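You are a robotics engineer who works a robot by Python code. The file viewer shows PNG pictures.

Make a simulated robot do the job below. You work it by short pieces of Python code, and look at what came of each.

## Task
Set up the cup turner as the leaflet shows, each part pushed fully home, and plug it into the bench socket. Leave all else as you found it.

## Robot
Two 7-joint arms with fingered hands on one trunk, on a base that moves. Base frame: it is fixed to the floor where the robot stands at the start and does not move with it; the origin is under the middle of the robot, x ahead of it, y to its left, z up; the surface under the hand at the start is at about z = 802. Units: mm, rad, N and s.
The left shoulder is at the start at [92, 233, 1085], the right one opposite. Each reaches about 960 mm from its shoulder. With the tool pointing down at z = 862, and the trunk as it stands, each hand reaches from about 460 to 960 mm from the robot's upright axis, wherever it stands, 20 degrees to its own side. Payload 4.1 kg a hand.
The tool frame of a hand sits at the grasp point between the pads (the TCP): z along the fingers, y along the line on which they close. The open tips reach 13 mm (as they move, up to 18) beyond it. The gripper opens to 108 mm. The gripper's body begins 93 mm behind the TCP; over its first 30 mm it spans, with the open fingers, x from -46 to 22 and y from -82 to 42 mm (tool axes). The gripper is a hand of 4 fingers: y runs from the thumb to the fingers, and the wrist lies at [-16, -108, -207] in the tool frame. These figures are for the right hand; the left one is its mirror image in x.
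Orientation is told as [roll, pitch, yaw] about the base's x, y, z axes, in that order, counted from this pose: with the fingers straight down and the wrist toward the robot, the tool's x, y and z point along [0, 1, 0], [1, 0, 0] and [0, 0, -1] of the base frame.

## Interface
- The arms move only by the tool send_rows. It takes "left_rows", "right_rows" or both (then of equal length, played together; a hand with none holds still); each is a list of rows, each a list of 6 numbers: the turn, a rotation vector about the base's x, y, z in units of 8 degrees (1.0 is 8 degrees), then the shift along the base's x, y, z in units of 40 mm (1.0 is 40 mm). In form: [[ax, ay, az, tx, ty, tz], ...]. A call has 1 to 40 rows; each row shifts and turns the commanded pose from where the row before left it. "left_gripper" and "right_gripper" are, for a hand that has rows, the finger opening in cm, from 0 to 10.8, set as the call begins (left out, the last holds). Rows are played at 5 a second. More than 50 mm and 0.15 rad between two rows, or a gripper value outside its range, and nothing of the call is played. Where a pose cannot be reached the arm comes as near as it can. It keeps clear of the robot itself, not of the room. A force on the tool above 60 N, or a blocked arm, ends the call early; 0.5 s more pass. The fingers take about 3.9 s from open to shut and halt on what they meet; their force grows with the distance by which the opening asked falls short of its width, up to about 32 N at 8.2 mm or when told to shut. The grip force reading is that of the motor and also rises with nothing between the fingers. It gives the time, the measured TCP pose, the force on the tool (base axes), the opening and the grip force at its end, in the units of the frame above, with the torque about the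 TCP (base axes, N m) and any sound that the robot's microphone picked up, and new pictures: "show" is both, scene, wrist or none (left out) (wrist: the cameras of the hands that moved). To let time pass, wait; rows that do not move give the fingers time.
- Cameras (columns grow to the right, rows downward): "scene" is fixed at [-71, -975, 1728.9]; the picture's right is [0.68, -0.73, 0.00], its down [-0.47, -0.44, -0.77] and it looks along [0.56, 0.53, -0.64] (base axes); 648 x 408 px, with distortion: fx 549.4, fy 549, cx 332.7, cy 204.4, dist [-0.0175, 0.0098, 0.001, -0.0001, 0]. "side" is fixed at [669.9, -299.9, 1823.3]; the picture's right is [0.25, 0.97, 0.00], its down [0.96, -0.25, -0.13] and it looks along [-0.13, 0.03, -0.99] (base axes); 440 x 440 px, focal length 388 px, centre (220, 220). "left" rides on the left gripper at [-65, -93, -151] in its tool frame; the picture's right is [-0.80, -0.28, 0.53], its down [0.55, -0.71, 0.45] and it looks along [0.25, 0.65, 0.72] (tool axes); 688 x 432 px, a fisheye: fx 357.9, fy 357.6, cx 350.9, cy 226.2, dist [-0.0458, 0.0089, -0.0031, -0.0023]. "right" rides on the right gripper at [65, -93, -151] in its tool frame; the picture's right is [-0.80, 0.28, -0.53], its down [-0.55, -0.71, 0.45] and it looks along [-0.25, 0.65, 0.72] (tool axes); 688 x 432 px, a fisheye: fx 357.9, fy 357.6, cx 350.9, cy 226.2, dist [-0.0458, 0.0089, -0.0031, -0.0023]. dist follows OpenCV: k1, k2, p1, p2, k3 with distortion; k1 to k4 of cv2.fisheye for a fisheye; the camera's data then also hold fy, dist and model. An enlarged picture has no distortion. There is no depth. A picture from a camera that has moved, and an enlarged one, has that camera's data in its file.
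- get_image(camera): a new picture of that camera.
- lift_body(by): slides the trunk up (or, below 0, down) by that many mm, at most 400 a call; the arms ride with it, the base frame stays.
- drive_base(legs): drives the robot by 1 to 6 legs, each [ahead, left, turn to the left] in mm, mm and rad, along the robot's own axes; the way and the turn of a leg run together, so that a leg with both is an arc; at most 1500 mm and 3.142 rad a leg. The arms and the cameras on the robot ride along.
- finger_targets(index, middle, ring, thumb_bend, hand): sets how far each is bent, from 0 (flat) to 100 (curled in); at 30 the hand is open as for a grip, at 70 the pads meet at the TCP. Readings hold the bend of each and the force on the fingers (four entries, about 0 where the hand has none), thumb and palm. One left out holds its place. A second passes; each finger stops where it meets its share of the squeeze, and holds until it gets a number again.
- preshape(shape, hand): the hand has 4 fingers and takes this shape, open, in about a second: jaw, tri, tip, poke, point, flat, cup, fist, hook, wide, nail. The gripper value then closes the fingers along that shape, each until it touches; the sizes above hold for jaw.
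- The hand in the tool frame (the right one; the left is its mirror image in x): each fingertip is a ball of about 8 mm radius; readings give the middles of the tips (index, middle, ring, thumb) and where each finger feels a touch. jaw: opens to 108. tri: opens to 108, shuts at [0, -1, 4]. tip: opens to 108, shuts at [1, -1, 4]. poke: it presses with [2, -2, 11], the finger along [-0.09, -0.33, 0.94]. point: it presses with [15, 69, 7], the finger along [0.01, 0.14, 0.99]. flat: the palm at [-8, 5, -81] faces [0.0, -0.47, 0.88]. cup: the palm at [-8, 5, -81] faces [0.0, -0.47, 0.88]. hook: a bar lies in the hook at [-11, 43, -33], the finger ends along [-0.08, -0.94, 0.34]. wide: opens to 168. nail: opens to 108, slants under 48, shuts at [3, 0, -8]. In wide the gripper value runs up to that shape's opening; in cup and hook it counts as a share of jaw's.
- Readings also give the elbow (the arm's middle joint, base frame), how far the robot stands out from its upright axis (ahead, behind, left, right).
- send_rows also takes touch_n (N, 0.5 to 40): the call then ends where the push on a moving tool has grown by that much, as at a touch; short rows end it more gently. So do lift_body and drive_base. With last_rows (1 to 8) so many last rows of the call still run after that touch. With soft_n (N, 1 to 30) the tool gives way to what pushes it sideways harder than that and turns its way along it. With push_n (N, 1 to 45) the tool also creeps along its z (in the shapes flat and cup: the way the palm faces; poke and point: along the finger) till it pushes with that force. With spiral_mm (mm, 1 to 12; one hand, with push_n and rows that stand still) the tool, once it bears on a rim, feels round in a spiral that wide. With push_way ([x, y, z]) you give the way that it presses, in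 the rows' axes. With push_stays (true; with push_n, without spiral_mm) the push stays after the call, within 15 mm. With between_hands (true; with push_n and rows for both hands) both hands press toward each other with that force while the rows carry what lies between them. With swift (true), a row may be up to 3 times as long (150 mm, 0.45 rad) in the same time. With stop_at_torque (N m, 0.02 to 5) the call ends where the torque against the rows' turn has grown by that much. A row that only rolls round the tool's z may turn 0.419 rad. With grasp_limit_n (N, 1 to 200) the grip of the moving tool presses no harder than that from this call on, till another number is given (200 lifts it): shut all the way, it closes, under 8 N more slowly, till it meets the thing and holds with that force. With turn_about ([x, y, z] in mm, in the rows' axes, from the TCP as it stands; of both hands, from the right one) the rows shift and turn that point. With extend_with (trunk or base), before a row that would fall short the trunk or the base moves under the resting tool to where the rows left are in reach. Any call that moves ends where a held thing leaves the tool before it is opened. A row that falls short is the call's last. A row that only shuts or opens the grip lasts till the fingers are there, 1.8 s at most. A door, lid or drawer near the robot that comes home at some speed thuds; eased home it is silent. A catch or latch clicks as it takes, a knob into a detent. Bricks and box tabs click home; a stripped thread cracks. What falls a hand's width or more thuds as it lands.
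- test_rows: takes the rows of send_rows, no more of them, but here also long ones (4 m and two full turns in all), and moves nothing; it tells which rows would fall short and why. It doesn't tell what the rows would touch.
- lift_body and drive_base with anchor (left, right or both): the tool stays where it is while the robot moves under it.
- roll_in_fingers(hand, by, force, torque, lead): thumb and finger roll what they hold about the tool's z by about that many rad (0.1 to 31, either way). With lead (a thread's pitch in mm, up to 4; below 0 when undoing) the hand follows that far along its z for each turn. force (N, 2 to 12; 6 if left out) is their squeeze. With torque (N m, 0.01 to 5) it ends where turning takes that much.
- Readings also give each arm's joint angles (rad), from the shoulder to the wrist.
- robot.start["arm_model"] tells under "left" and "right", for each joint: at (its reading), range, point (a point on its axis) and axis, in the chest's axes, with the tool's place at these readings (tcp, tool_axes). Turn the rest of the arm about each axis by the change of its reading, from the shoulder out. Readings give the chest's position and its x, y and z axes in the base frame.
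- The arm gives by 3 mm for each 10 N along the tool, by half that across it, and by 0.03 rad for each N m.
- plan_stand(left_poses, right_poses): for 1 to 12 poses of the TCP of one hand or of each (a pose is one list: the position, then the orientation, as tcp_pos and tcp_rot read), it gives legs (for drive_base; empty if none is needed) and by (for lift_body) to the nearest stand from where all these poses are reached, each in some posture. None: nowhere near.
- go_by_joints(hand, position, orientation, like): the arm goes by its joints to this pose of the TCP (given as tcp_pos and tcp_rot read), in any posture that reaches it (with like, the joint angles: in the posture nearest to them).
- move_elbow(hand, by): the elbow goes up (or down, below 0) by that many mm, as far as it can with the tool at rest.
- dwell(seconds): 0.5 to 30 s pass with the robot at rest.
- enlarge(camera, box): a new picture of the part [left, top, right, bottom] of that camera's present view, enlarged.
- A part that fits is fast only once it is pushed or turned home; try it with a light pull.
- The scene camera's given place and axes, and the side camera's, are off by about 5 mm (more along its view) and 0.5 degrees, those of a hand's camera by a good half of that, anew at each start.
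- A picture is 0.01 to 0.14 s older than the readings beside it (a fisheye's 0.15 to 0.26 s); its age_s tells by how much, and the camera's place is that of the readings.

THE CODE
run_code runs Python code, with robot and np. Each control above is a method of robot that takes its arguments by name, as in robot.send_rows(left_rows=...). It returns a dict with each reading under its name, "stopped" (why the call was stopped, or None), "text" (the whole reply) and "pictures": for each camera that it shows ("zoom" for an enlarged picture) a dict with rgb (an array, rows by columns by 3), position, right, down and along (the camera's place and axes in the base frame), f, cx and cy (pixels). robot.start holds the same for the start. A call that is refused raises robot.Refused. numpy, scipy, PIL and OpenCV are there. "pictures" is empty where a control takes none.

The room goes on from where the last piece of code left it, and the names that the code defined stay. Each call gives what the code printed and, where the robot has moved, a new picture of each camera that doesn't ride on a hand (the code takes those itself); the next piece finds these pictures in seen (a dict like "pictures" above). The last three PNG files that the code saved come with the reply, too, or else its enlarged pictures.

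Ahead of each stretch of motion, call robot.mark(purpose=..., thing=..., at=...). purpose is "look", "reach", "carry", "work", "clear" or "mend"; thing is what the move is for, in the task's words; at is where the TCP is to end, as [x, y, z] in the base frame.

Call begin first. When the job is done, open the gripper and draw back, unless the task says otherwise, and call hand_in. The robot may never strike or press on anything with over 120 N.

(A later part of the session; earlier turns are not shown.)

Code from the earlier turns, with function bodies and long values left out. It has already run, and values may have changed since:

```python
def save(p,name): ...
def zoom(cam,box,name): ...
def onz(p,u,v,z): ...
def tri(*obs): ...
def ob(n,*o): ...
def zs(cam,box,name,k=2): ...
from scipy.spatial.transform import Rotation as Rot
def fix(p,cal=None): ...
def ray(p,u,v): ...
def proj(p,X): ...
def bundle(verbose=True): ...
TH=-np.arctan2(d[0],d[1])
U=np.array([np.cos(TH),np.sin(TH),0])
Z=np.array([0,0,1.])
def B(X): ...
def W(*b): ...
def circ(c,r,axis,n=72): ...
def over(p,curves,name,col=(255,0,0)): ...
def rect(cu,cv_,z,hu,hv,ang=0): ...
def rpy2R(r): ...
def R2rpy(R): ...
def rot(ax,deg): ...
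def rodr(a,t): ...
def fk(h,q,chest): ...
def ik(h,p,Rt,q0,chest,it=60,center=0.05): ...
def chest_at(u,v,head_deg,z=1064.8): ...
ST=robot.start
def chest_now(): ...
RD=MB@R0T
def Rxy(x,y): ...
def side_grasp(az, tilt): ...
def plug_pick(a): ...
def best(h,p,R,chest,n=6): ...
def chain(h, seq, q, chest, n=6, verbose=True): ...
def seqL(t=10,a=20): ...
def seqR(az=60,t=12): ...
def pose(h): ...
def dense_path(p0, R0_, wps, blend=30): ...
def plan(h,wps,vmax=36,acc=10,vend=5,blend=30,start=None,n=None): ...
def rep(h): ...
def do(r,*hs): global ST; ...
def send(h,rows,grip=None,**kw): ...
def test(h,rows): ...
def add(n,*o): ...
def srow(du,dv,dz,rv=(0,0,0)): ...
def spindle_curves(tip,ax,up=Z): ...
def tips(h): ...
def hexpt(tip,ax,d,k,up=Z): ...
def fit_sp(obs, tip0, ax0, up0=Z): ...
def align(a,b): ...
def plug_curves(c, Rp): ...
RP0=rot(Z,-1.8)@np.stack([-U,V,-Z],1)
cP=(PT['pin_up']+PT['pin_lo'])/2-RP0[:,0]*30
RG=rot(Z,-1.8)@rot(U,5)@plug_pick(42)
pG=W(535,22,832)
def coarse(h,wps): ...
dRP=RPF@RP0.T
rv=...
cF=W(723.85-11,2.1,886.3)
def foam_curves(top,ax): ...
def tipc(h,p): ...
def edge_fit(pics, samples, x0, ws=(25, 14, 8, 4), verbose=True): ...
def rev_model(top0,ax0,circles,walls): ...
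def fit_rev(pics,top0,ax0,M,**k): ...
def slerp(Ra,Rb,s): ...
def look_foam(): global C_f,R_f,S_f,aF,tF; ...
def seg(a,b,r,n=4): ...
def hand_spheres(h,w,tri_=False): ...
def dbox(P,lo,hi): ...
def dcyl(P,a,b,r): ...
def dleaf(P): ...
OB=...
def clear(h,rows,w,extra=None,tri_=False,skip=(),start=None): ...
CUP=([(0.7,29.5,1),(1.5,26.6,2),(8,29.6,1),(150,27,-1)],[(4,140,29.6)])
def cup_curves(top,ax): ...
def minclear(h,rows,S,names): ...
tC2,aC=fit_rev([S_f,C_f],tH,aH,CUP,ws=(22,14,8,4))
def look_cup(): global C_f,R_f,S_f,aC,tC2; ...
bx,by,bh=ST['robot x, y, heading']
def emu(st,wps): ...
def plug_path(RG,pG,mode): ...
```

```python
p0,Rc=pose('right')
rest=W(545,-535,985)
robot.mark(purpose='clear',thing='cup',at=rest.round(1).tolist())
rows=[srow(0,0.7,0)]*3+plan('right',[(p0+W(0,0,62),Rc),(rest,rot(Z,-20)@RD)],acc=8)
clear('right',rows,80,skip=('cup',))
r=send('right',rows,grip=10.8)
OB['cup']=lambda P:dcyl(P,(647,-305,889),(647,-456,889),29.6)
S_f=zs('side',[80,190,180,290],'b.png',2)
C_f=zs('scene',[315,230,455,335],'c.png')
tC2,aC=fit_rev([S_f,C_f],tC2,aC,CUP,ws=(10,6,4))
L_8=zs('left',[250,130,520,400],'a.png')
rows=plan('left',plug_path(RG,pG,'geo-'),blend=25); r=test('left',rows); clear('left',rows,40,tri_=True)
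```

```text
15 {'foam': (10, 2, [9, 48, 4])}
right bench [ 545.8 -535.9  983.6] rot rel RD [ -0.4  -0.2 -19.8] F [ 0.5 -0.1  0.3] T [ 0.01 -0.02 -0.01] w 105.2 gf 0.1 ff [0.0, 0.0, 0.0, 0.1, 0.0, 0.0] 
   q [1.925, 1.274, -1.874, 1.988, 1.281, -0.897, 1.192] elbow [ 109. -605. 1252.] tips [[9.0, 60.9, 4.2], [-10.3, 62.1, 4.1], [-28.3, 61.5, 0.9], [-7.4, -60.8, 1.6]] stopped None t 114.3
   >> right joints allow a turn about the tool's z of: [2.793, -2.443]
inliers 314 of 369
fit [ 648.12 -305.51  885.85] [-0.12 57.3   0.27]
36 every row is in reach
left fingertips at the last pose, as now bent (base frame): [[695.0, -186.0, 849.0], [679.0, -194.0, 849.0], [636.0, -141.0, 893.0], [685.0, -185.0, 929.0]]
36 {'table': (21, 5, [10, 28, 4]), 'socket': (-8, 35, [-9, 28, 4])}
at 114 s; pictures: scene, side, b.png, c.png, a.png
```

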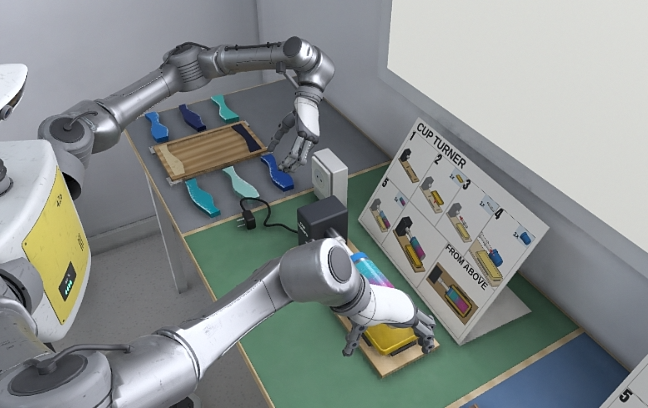

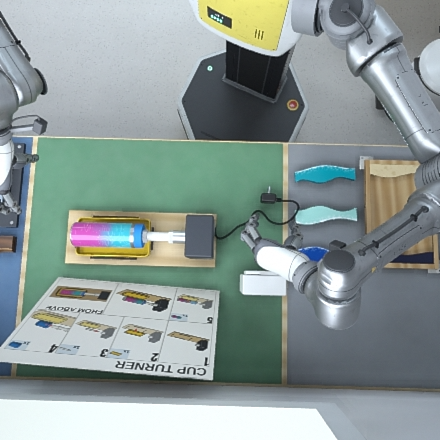

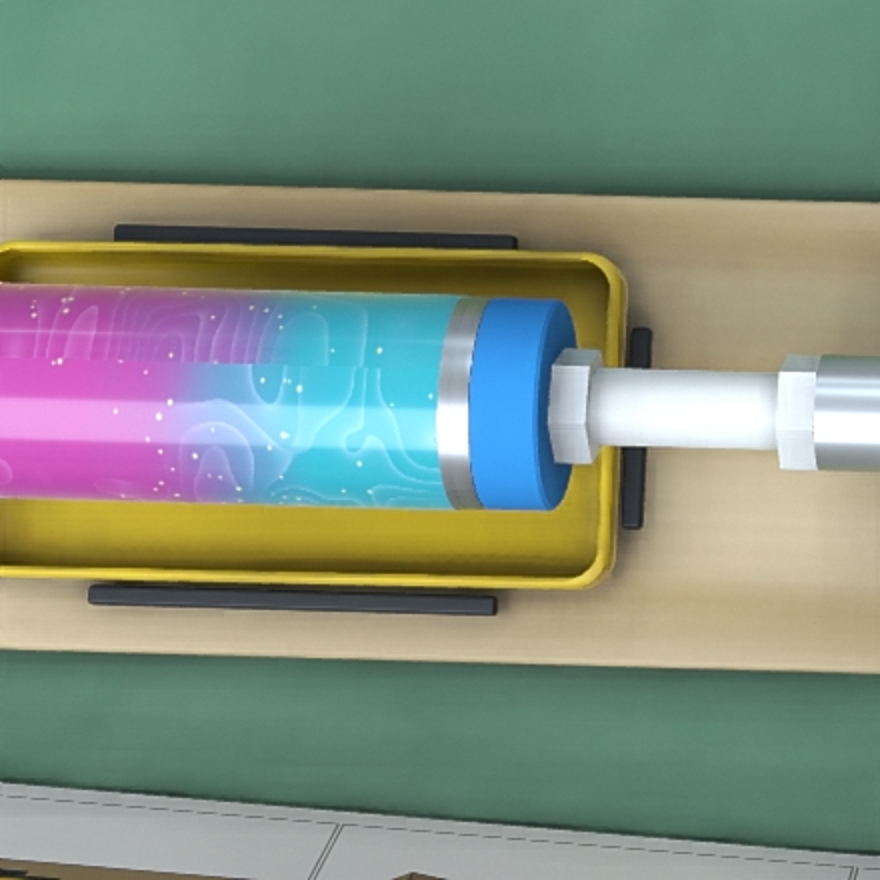

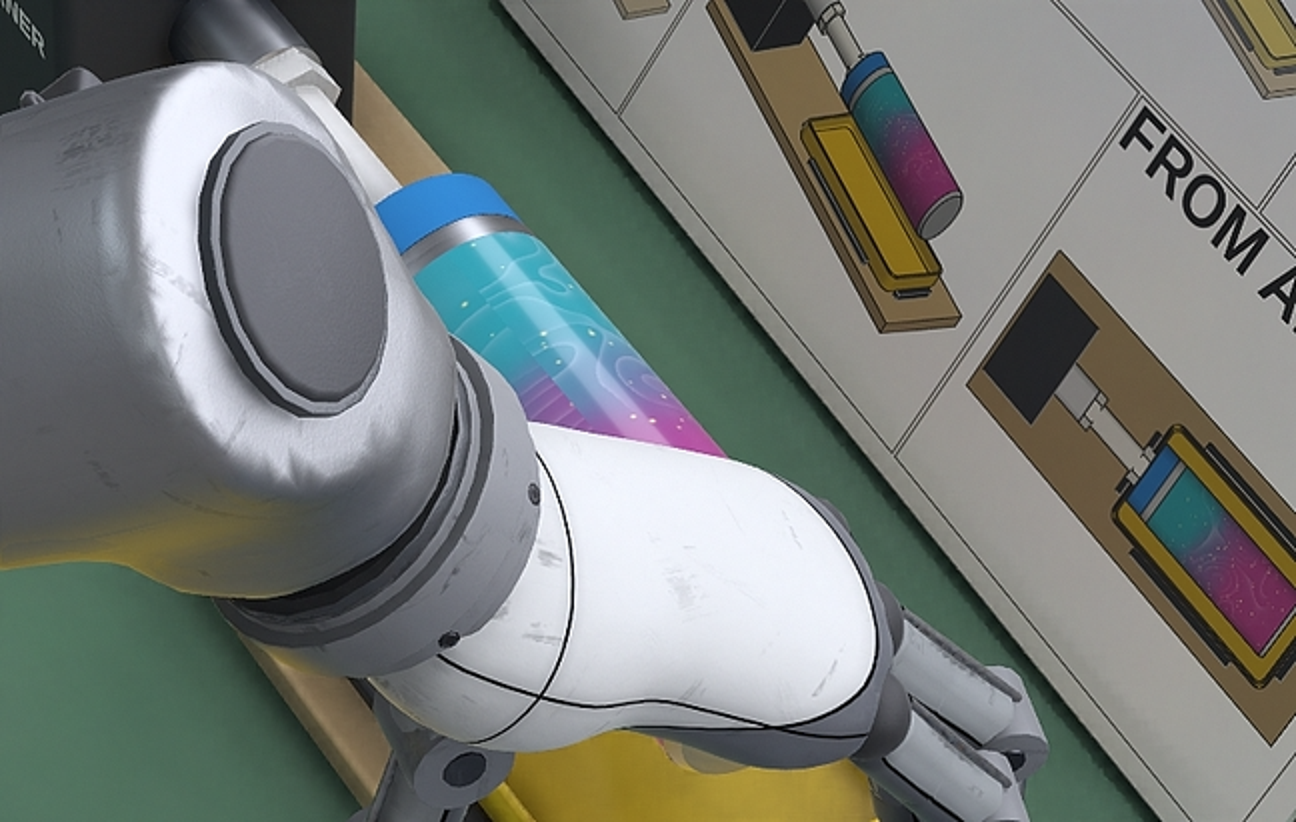

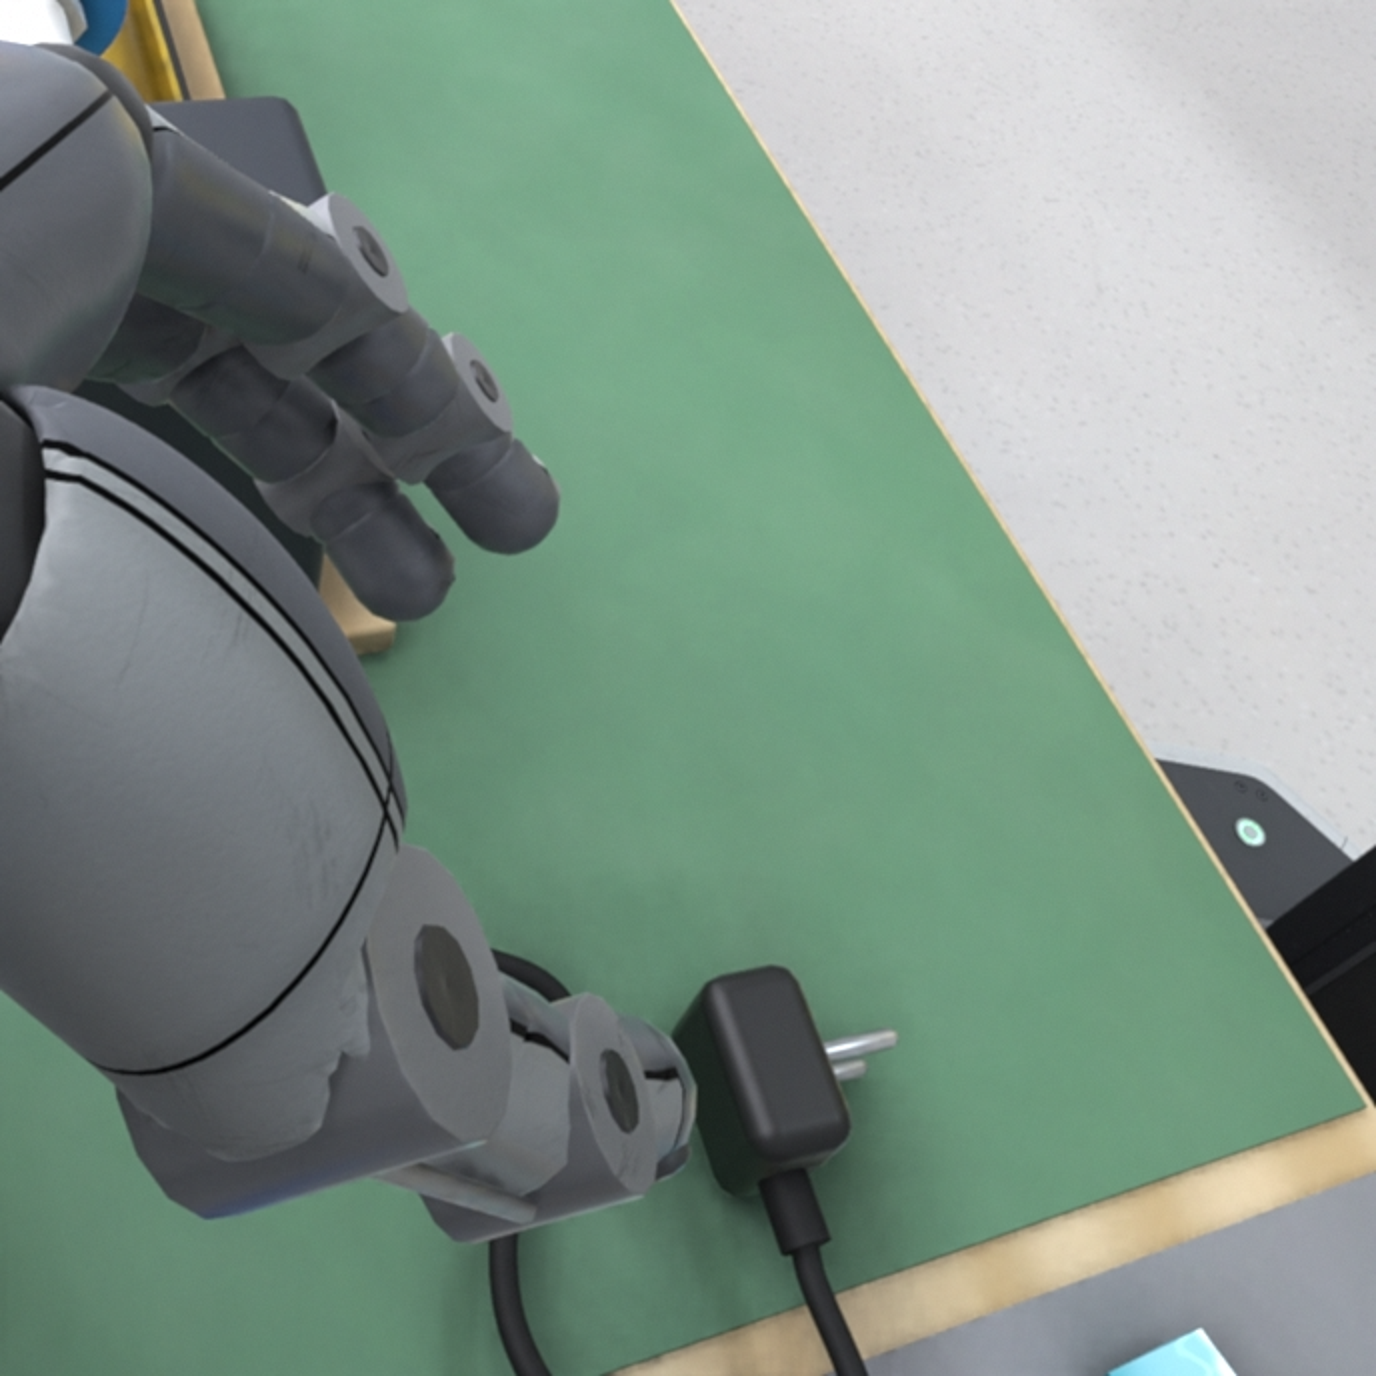

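```python
OFFL=W(-1.8,0,2.6)
RG=rot(Z,-1.3)@rot(U,5.5)@plug_pick(47)
TP=np.array([[-9,24.5,4],[9.5,24.5,4],[1.5,-24.5,3]])
pGw=cP+W(2.6,24.5,12.3)-RG@TP[2]
print('tips rel plug',B(pGw+TP@RG.T-cP))
pG=pGw+OFFL
rows=plan('left',plug_path(RG,pG,'geo-'),blend=25); r=test('left',rows); clear('left',rows[:-4],40,tri_=True)
assert 'every row' in r['text']
robot.mark(purpose='reach',thing='plug',at=pG.round(1).tolist())
rows=plan('left',[(pG+W(35,0,60),RG),(pG+W(10,0,20),RG)],vmax=26,acc=8,vend=4,blend=20); clear('left',rows,60,tri_=True)
r=send('left',rows,grip=5.6)
L_8=zs('left',[290,170,470,350],'a.png');over(L_8,plug_curves(cP,RP0)+tipc('left',L_8),'a.png')
S_8=zs('side',[232,165,306,239],'b.png',3);over(S_8,plug_curves(cP,RP0)+[c-OFFL for c in tipc('left',S_8)],'b.png')
C_8=zs('scene',[205,170,313,238],'c.png');over(C_8,plug_curves(cP,RP0)+[c-OFFL for c in tipc('left',C_8)],'c.png')
```

```text
tips rel plug [[ -6.41 -24.75  14.57]
 [  6.23 -23.74   1.1 ]
 [  2.6   24.5   12.3 ]]
37 every row is in reach
left fingertips at the last pose, as now bent (base frame): [[695.0, -183.0, 848.0], [680.0, -192.0, 849.0], [633.0, -143.0, 894.0], [687.0, -182.0, 928.0]]
33 {'table': (20, 5, [10, 28, 4]), 'socket': (4, 4, [16, -70, -157])}
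9 {'table': (29, 8, [10, 38, 4]), 'socket': (16, 8, [16, -108, -207])}
left bench [543.3  20.5 855.7] rot rel RD [-32.5  40.9 -83.1] F [-0.9  0.1 -0.5] T [0.   0.   0.02] w 55.3 gf 0.1 ff [0.0, 0.1, 0.0, 0.0, 0.0, 0.0] 
   q [0.895, 1.288, -0.843, 1.85, 2.395, -1.346, -0.227] elbow [ 497.  383. 1045.] tips [[-9.5, 35.1, 4.2], [9.7, 35.6, 4.1], [26.9, -7.4, -59.4], [3.0, -35.9, 2.6]] stopped None t 116.7
   >> left joints allow a turn about the tool's z of: [1.222, -3.665]
at 117 s; pictures: scene, side, a.png, b.png, c.png
```

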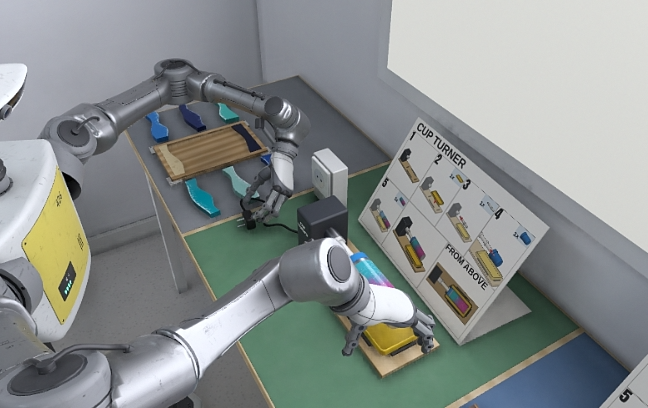

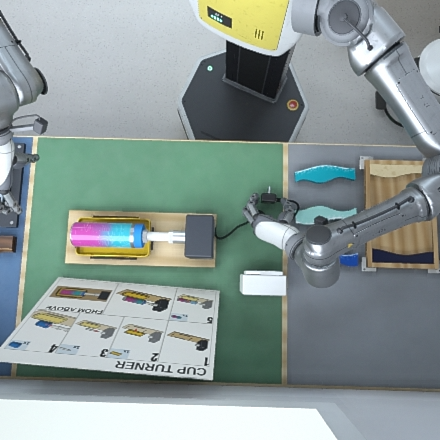

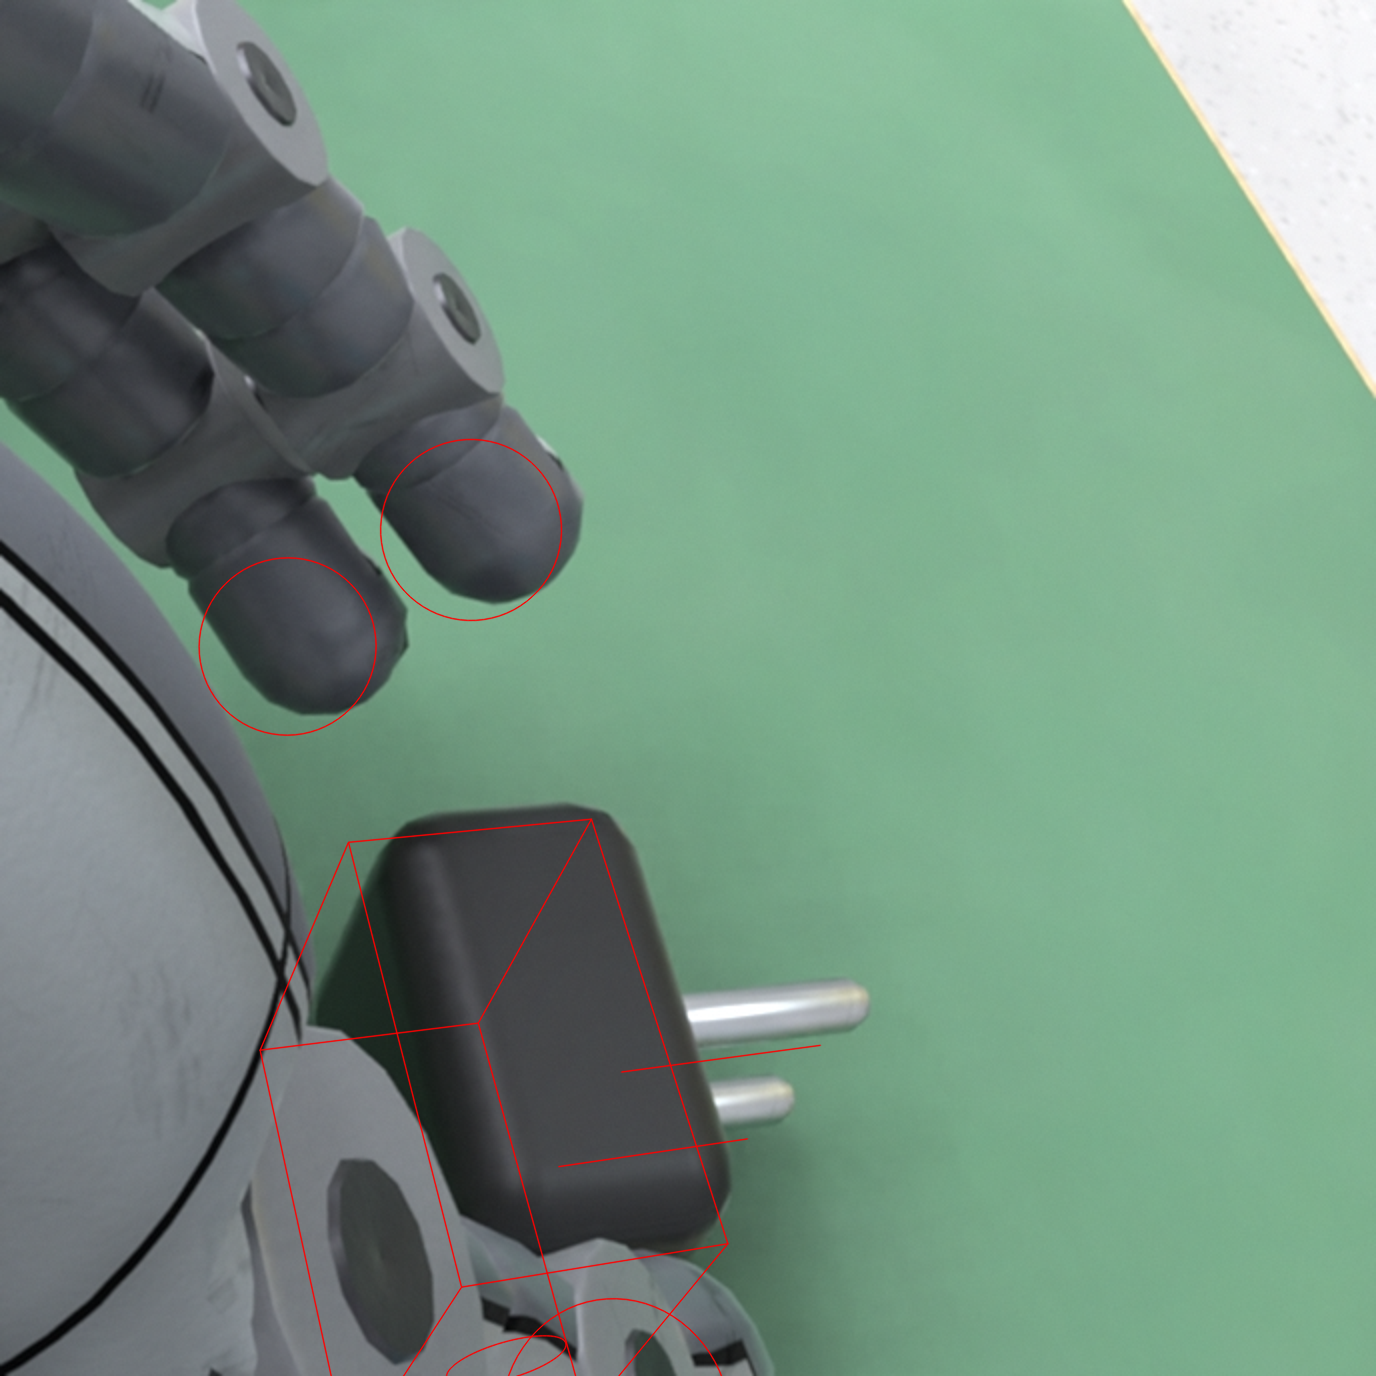

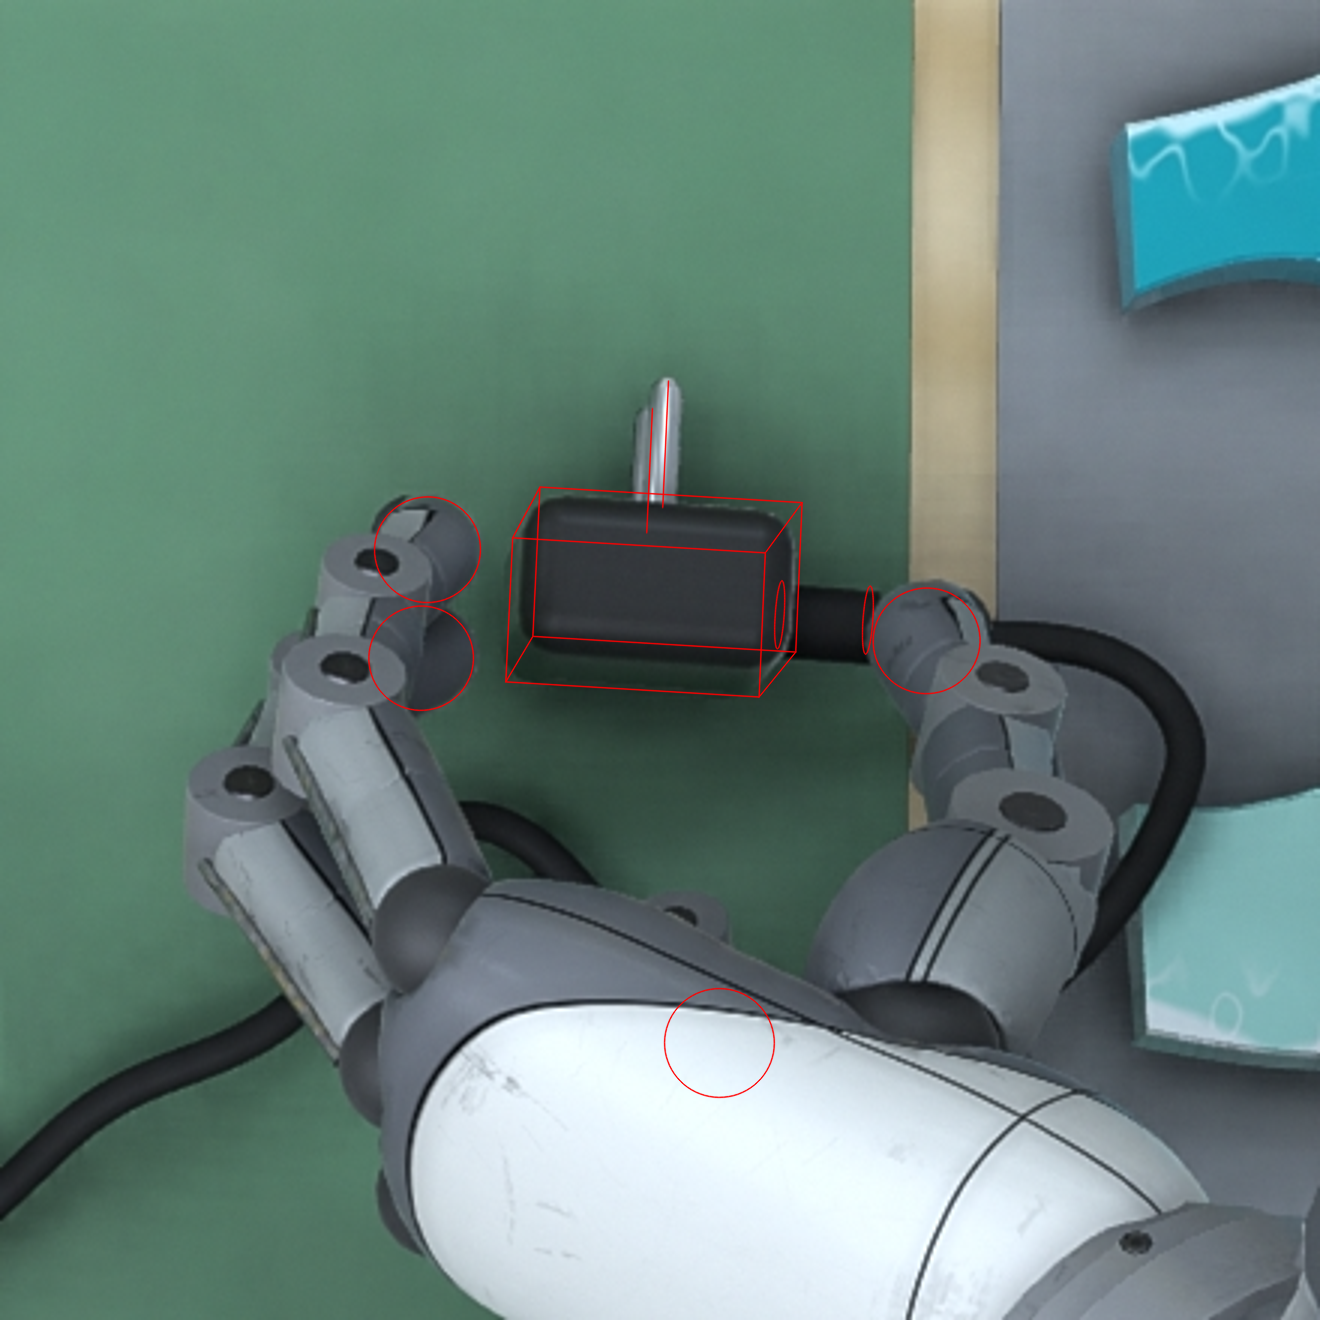

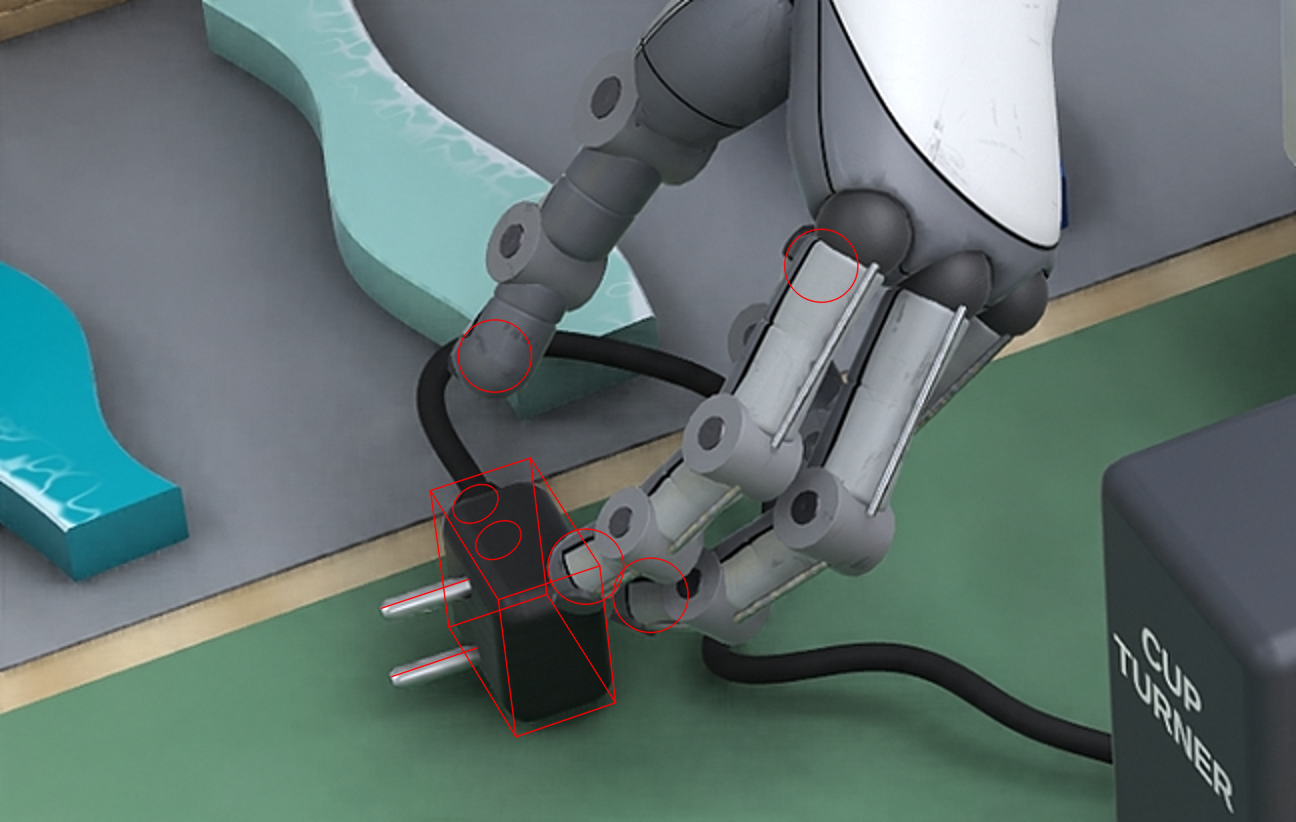

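```python
p,R=pose('left'); print(B(p), B(pG), np.round(RG,3), np.round(R,3))
print(OFFL, cP, cF)
```

```text
[543.26  20.52 855.7 ] [534.92  21.4  833.78] [[ 0.67 -0.3  -0.68]
 [-0.14 -0.95  0.28]
 [-0.73 -0.1  -0.68]] [[ 0.67 -0.29 -0.68]
 [-0.14 -0.95  0.28]
 [-0.73 -0.09 -0.68]]
[-1.73  0.5   2.6 ] [ 518.44 -127.74  818.1 ] [ 685.27 -196.39  886.3 ]
at 117 s; pictures: none, as the robot has not moved
```

```python
robot.mark(purpose='reach',thing='plug',at=list(map(float,pG)))
rows=plan('left',[(pG,RG)],vmax=8,acc=4,vend=3)
r=send('left',rows,touch_n=4)
a=zs('side',[232,165,306,239],'a.png'); b=zs('scene',[205,170,313,238],'b.png'); c=zs('left',[290,170,470,350],'c.png')
over(a,plug_curves(cP,RP0),'a.png'); over(b,plug_curves(cP,RP0),'b.png')
print(B(np.array(tips('left'))-OFFL)-B(cP))
```

```text
left bench [535.   22.8 833. ] rot rel RD [-32.2  41.  -83.6] F [-0.3 -0.3 -0.4] T [ 0.    0.02 -0.01] w 55.3 gf 0.1 ff [0.0, 0.0, 0.1, 0.0, 0.2, 0.0] 
   q [0.86, 1.276, -0.853, 1.862, 2.368, -1.325, -0.25] elbow [ 496.  384. 1031.] tips [[-9.5, 35.1, 4.2], [9.7, 35.6, 4.1], [26.9, -7.4, -59.4], [3.0, -35.9, 2.6]] stopped None t 118.3
   >> left joints allow a turn about the tool's z of: [1.222, -3.84]
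[[ -7.18 -33.87  13.12]
 [  5.98 -33.41  -0.86]
 [ 65.23   5.03  33.63]
 [  4.37  37.3   11.68]]
at 118 s; pictures: scene, side, c.png, a.png, b.png
```

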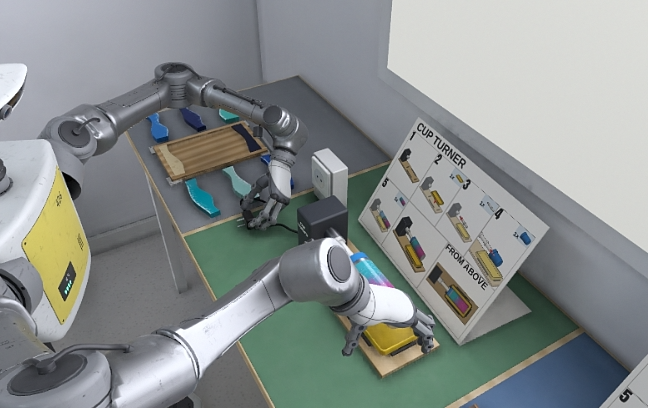

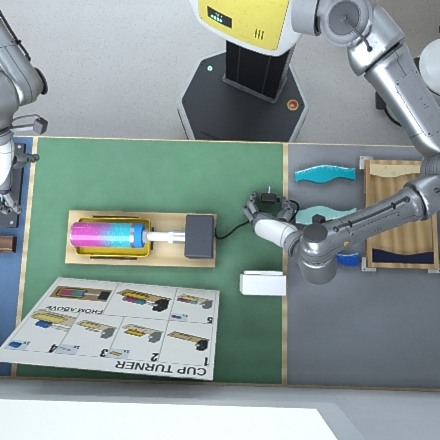

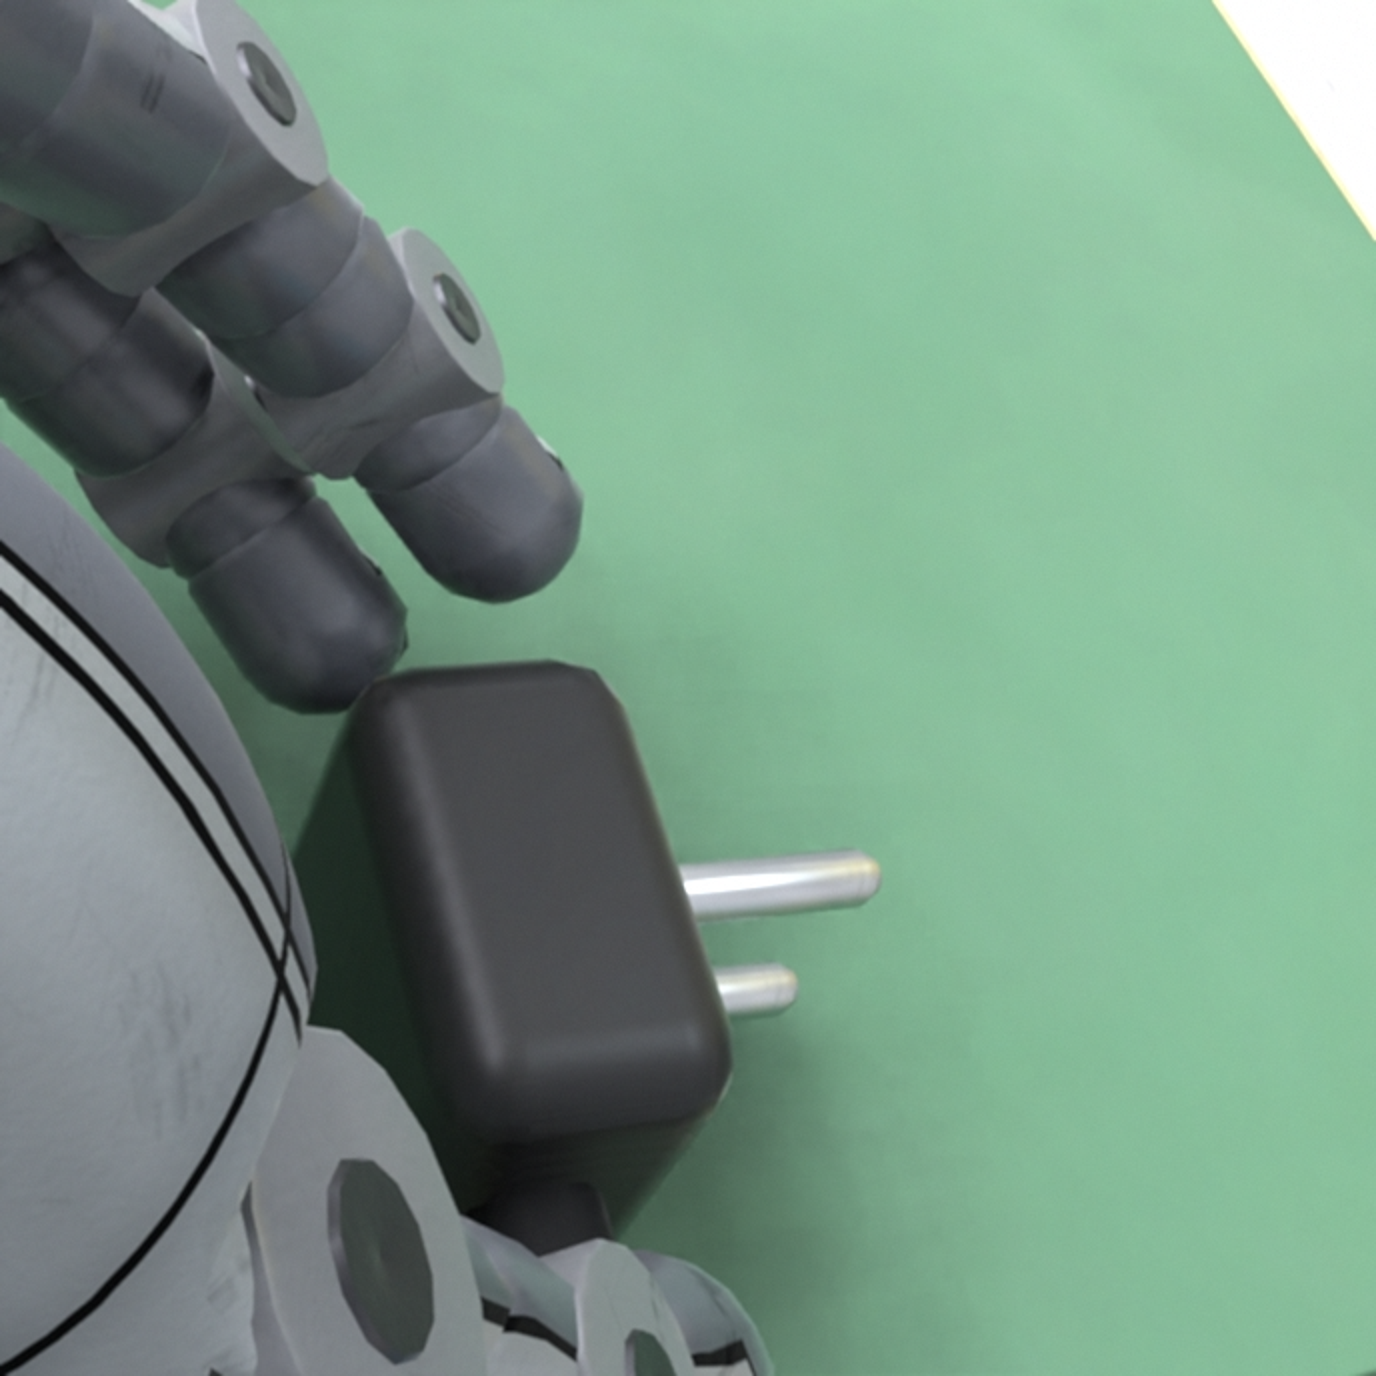

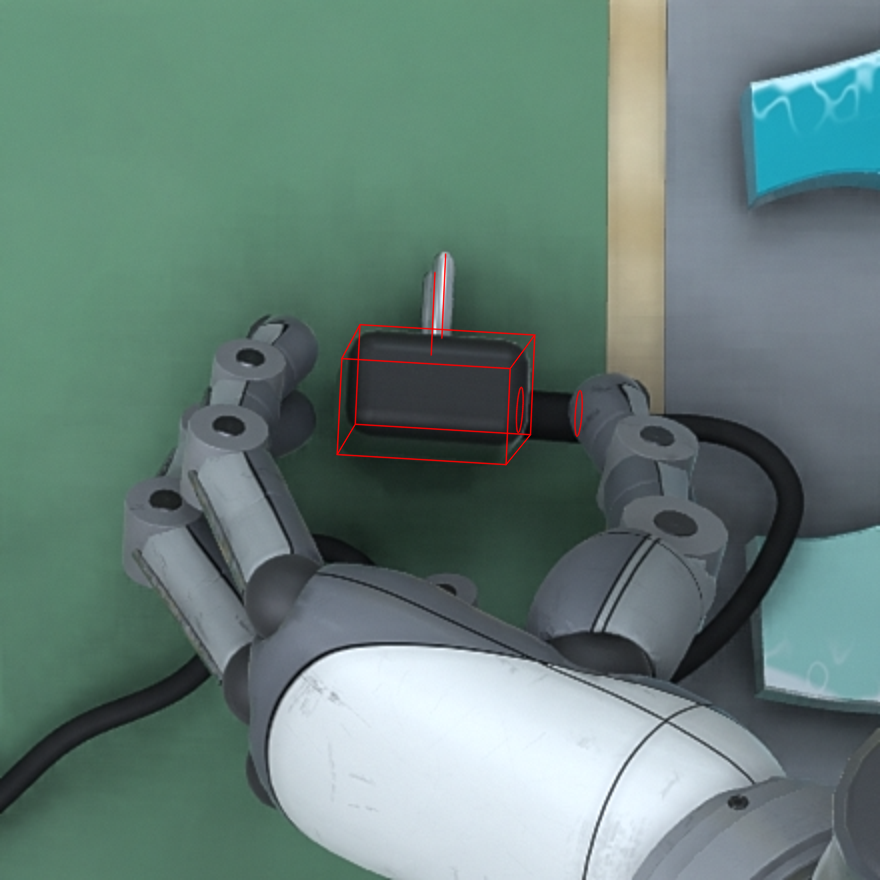

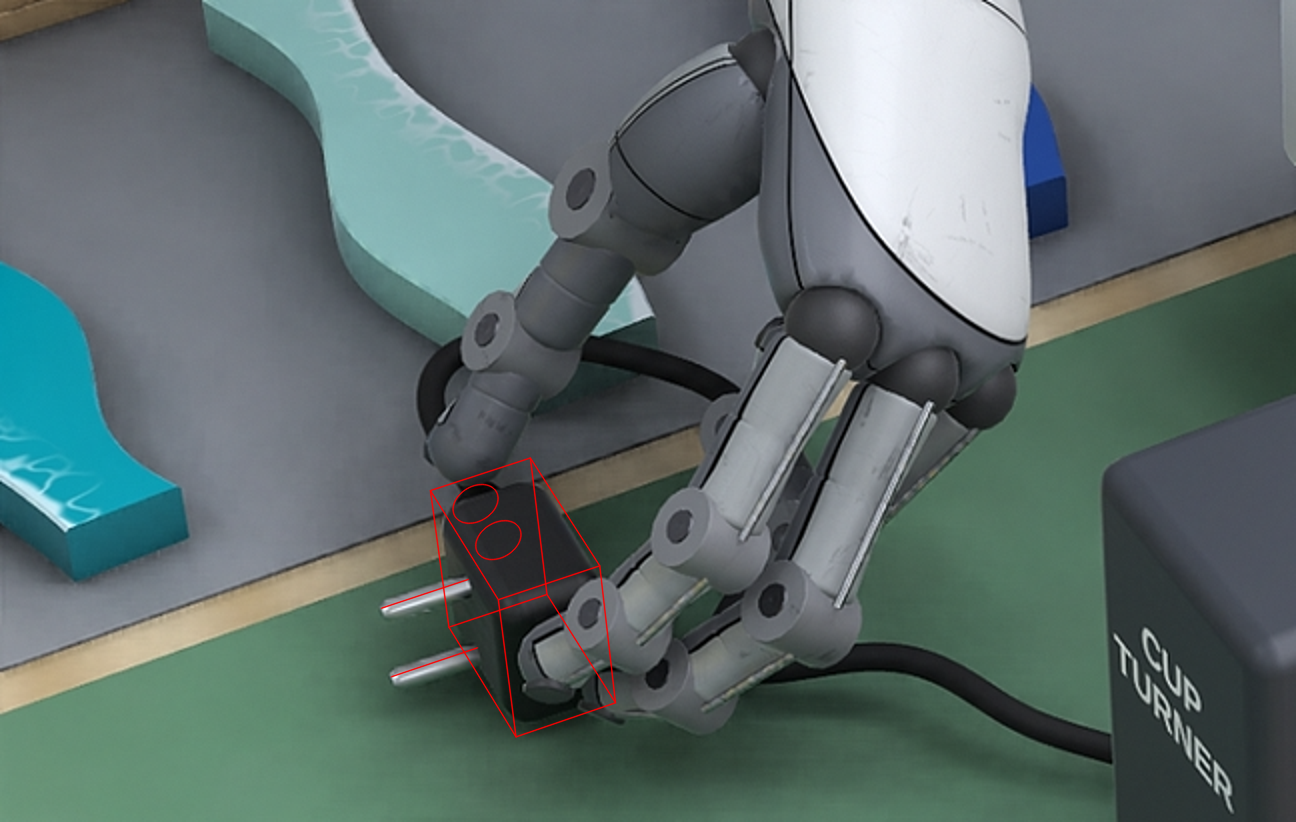

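```python
rows=[srow(1.0,-1.3,0.9)]+[[0]*6]*5
r=send('left',rows,grip=2.0,grasp_limit_n=15)
a=zs('side',[232,165,306,239],'a.png'); b=zs('scene',[205,170,313,238],'b.png'); c=zs('left',[290,190,470,370],'c.png')
over(a,plug_curves(cP,RP0),'a.png'); over(b,plug_curves(cP,RP0),'b.png')
print(B(np.array(tips('left'))-OFFL)-B(cP)); print(r['text'])
```

```text
left bench [537.   20.6 834.2] rot rel RD [-32.2  41.  -83.6] F [0.7 0.2 0.2] T [ 0.01 -0.02 -0.01] w 37.0 gf 15.3 ff [6.6, 7.0, 0.0, 0.0, 13.7, 0.0] 
   q [0.864, 1.274, -0.853, 1.861, 2.367, -1.326, -0.246] elbow [ 498.  386. 1032.] tips [[-10.0, 25.1, 4.6], [9.6, 27.6, 3.8], [26.2, -7.2, -67.4], [2.4, -30.6, 3.4]] stopped None t 119.9
   >> left_mean force: [-0.19, -0.1, 0.14] | left_touch: [[-8.3, 20.3, 5.2], [9.5, 22.1, 3.8], -, [8.5, -31.8, 11.7]] | right_mean force: [0.08, -0.17, -0.08] | left joints allow a turn about the tool's z of: [1.222, -3.84]
[[ -5.55 -26.14  15.35]
 [  8.34 -27.71   1.36]
 [ 72.59   1.9   40.75]
 [  5.24  29.83  12.29]]
clock: 119.9
left_tcp_pos: [521.5, -129.7, 834.2]
left_tcp_rot: [-0.822, 0.093, -1.879]
left_wrist_force: [0.7, 0.0, 0.2]
left_mean force: [-0.19, -0.1, 0.14]
left_wrist_torque: [0.0, -0.02, -0.01]
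left_grip_width: 37.0
left_grip_force: 15.3
left_shape: tri
left_bend: [57.0, 56.0, 100.0, 55.0]
left_finger forces: [6.6, 7.0, 0.0, 0.0, 13.7, 0.0]
left_fingertips: [[-10.0, 25.1, 4.6], [9.6, 27.6, 3.8], [26.2, -7.2, -67.4], [2.4, -30.6, 3.4]]
left_touch: [[-8.3, 20.3, 5.2], [9.5, 22.1, 3.8], -, [8.5, -31.8, 11.7]]
left_joint angles: [0.864, 1.274, -0.853, 1.861, 2.367, -1.326, -0.246]
left_elbow: [585.3, 232.1, 1031.9]
right_tcp_pos: [375.8, -665.1, 983.3]
right_tcp_rot: [-0.006, -0.004, -0.627]
right_wrist_force: [-0.1, -0.6, -0.5]
right_mean force: [0.08, -0.17, -0.08]
right_wrist_torque: [0.0, -0.01, 0.0]
right_grip_width: 105.2
right_grip_force: 0.0
right_shape: jaw
right_bend: [31.0, 30.0, 30.0, 30.0]
right_finger forces: [0.0, 0.1, 0.1, 0.0, 0.0, 0.0]
right_fingertips: [[9.0, 60.9, 4.2], [-10.3, 62.1, 4.1], [-28.3, 61.5, 0.9], [-7.4, -60.8, 1.6]]
right_joint angles: [1.925, 1.274, -1.874, 1.99, 1.279, -0.897, 1.196]
right_elbow: [-63.7, -611.0, 1251.9]
left joints allow a turn about the tool's z of: [1.222, -3.84]
trunk travel left (down, up): [-571.0, 369.0]
robot x, y, heading: [5.3, -29.3, -0.688]
stands out: [774.0, 289.0, 642.0, 578.0]
chest position: [11.5, -30.1, 1063.8]
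chest axes: [[0.7694, -0.6387, -0.0041], [0.6387, 0.7694, -0.0004], [0.0034, -0.0023, 1.0]]
at 120 s; pictures: scene, side, c.png, a.png, b.png
```

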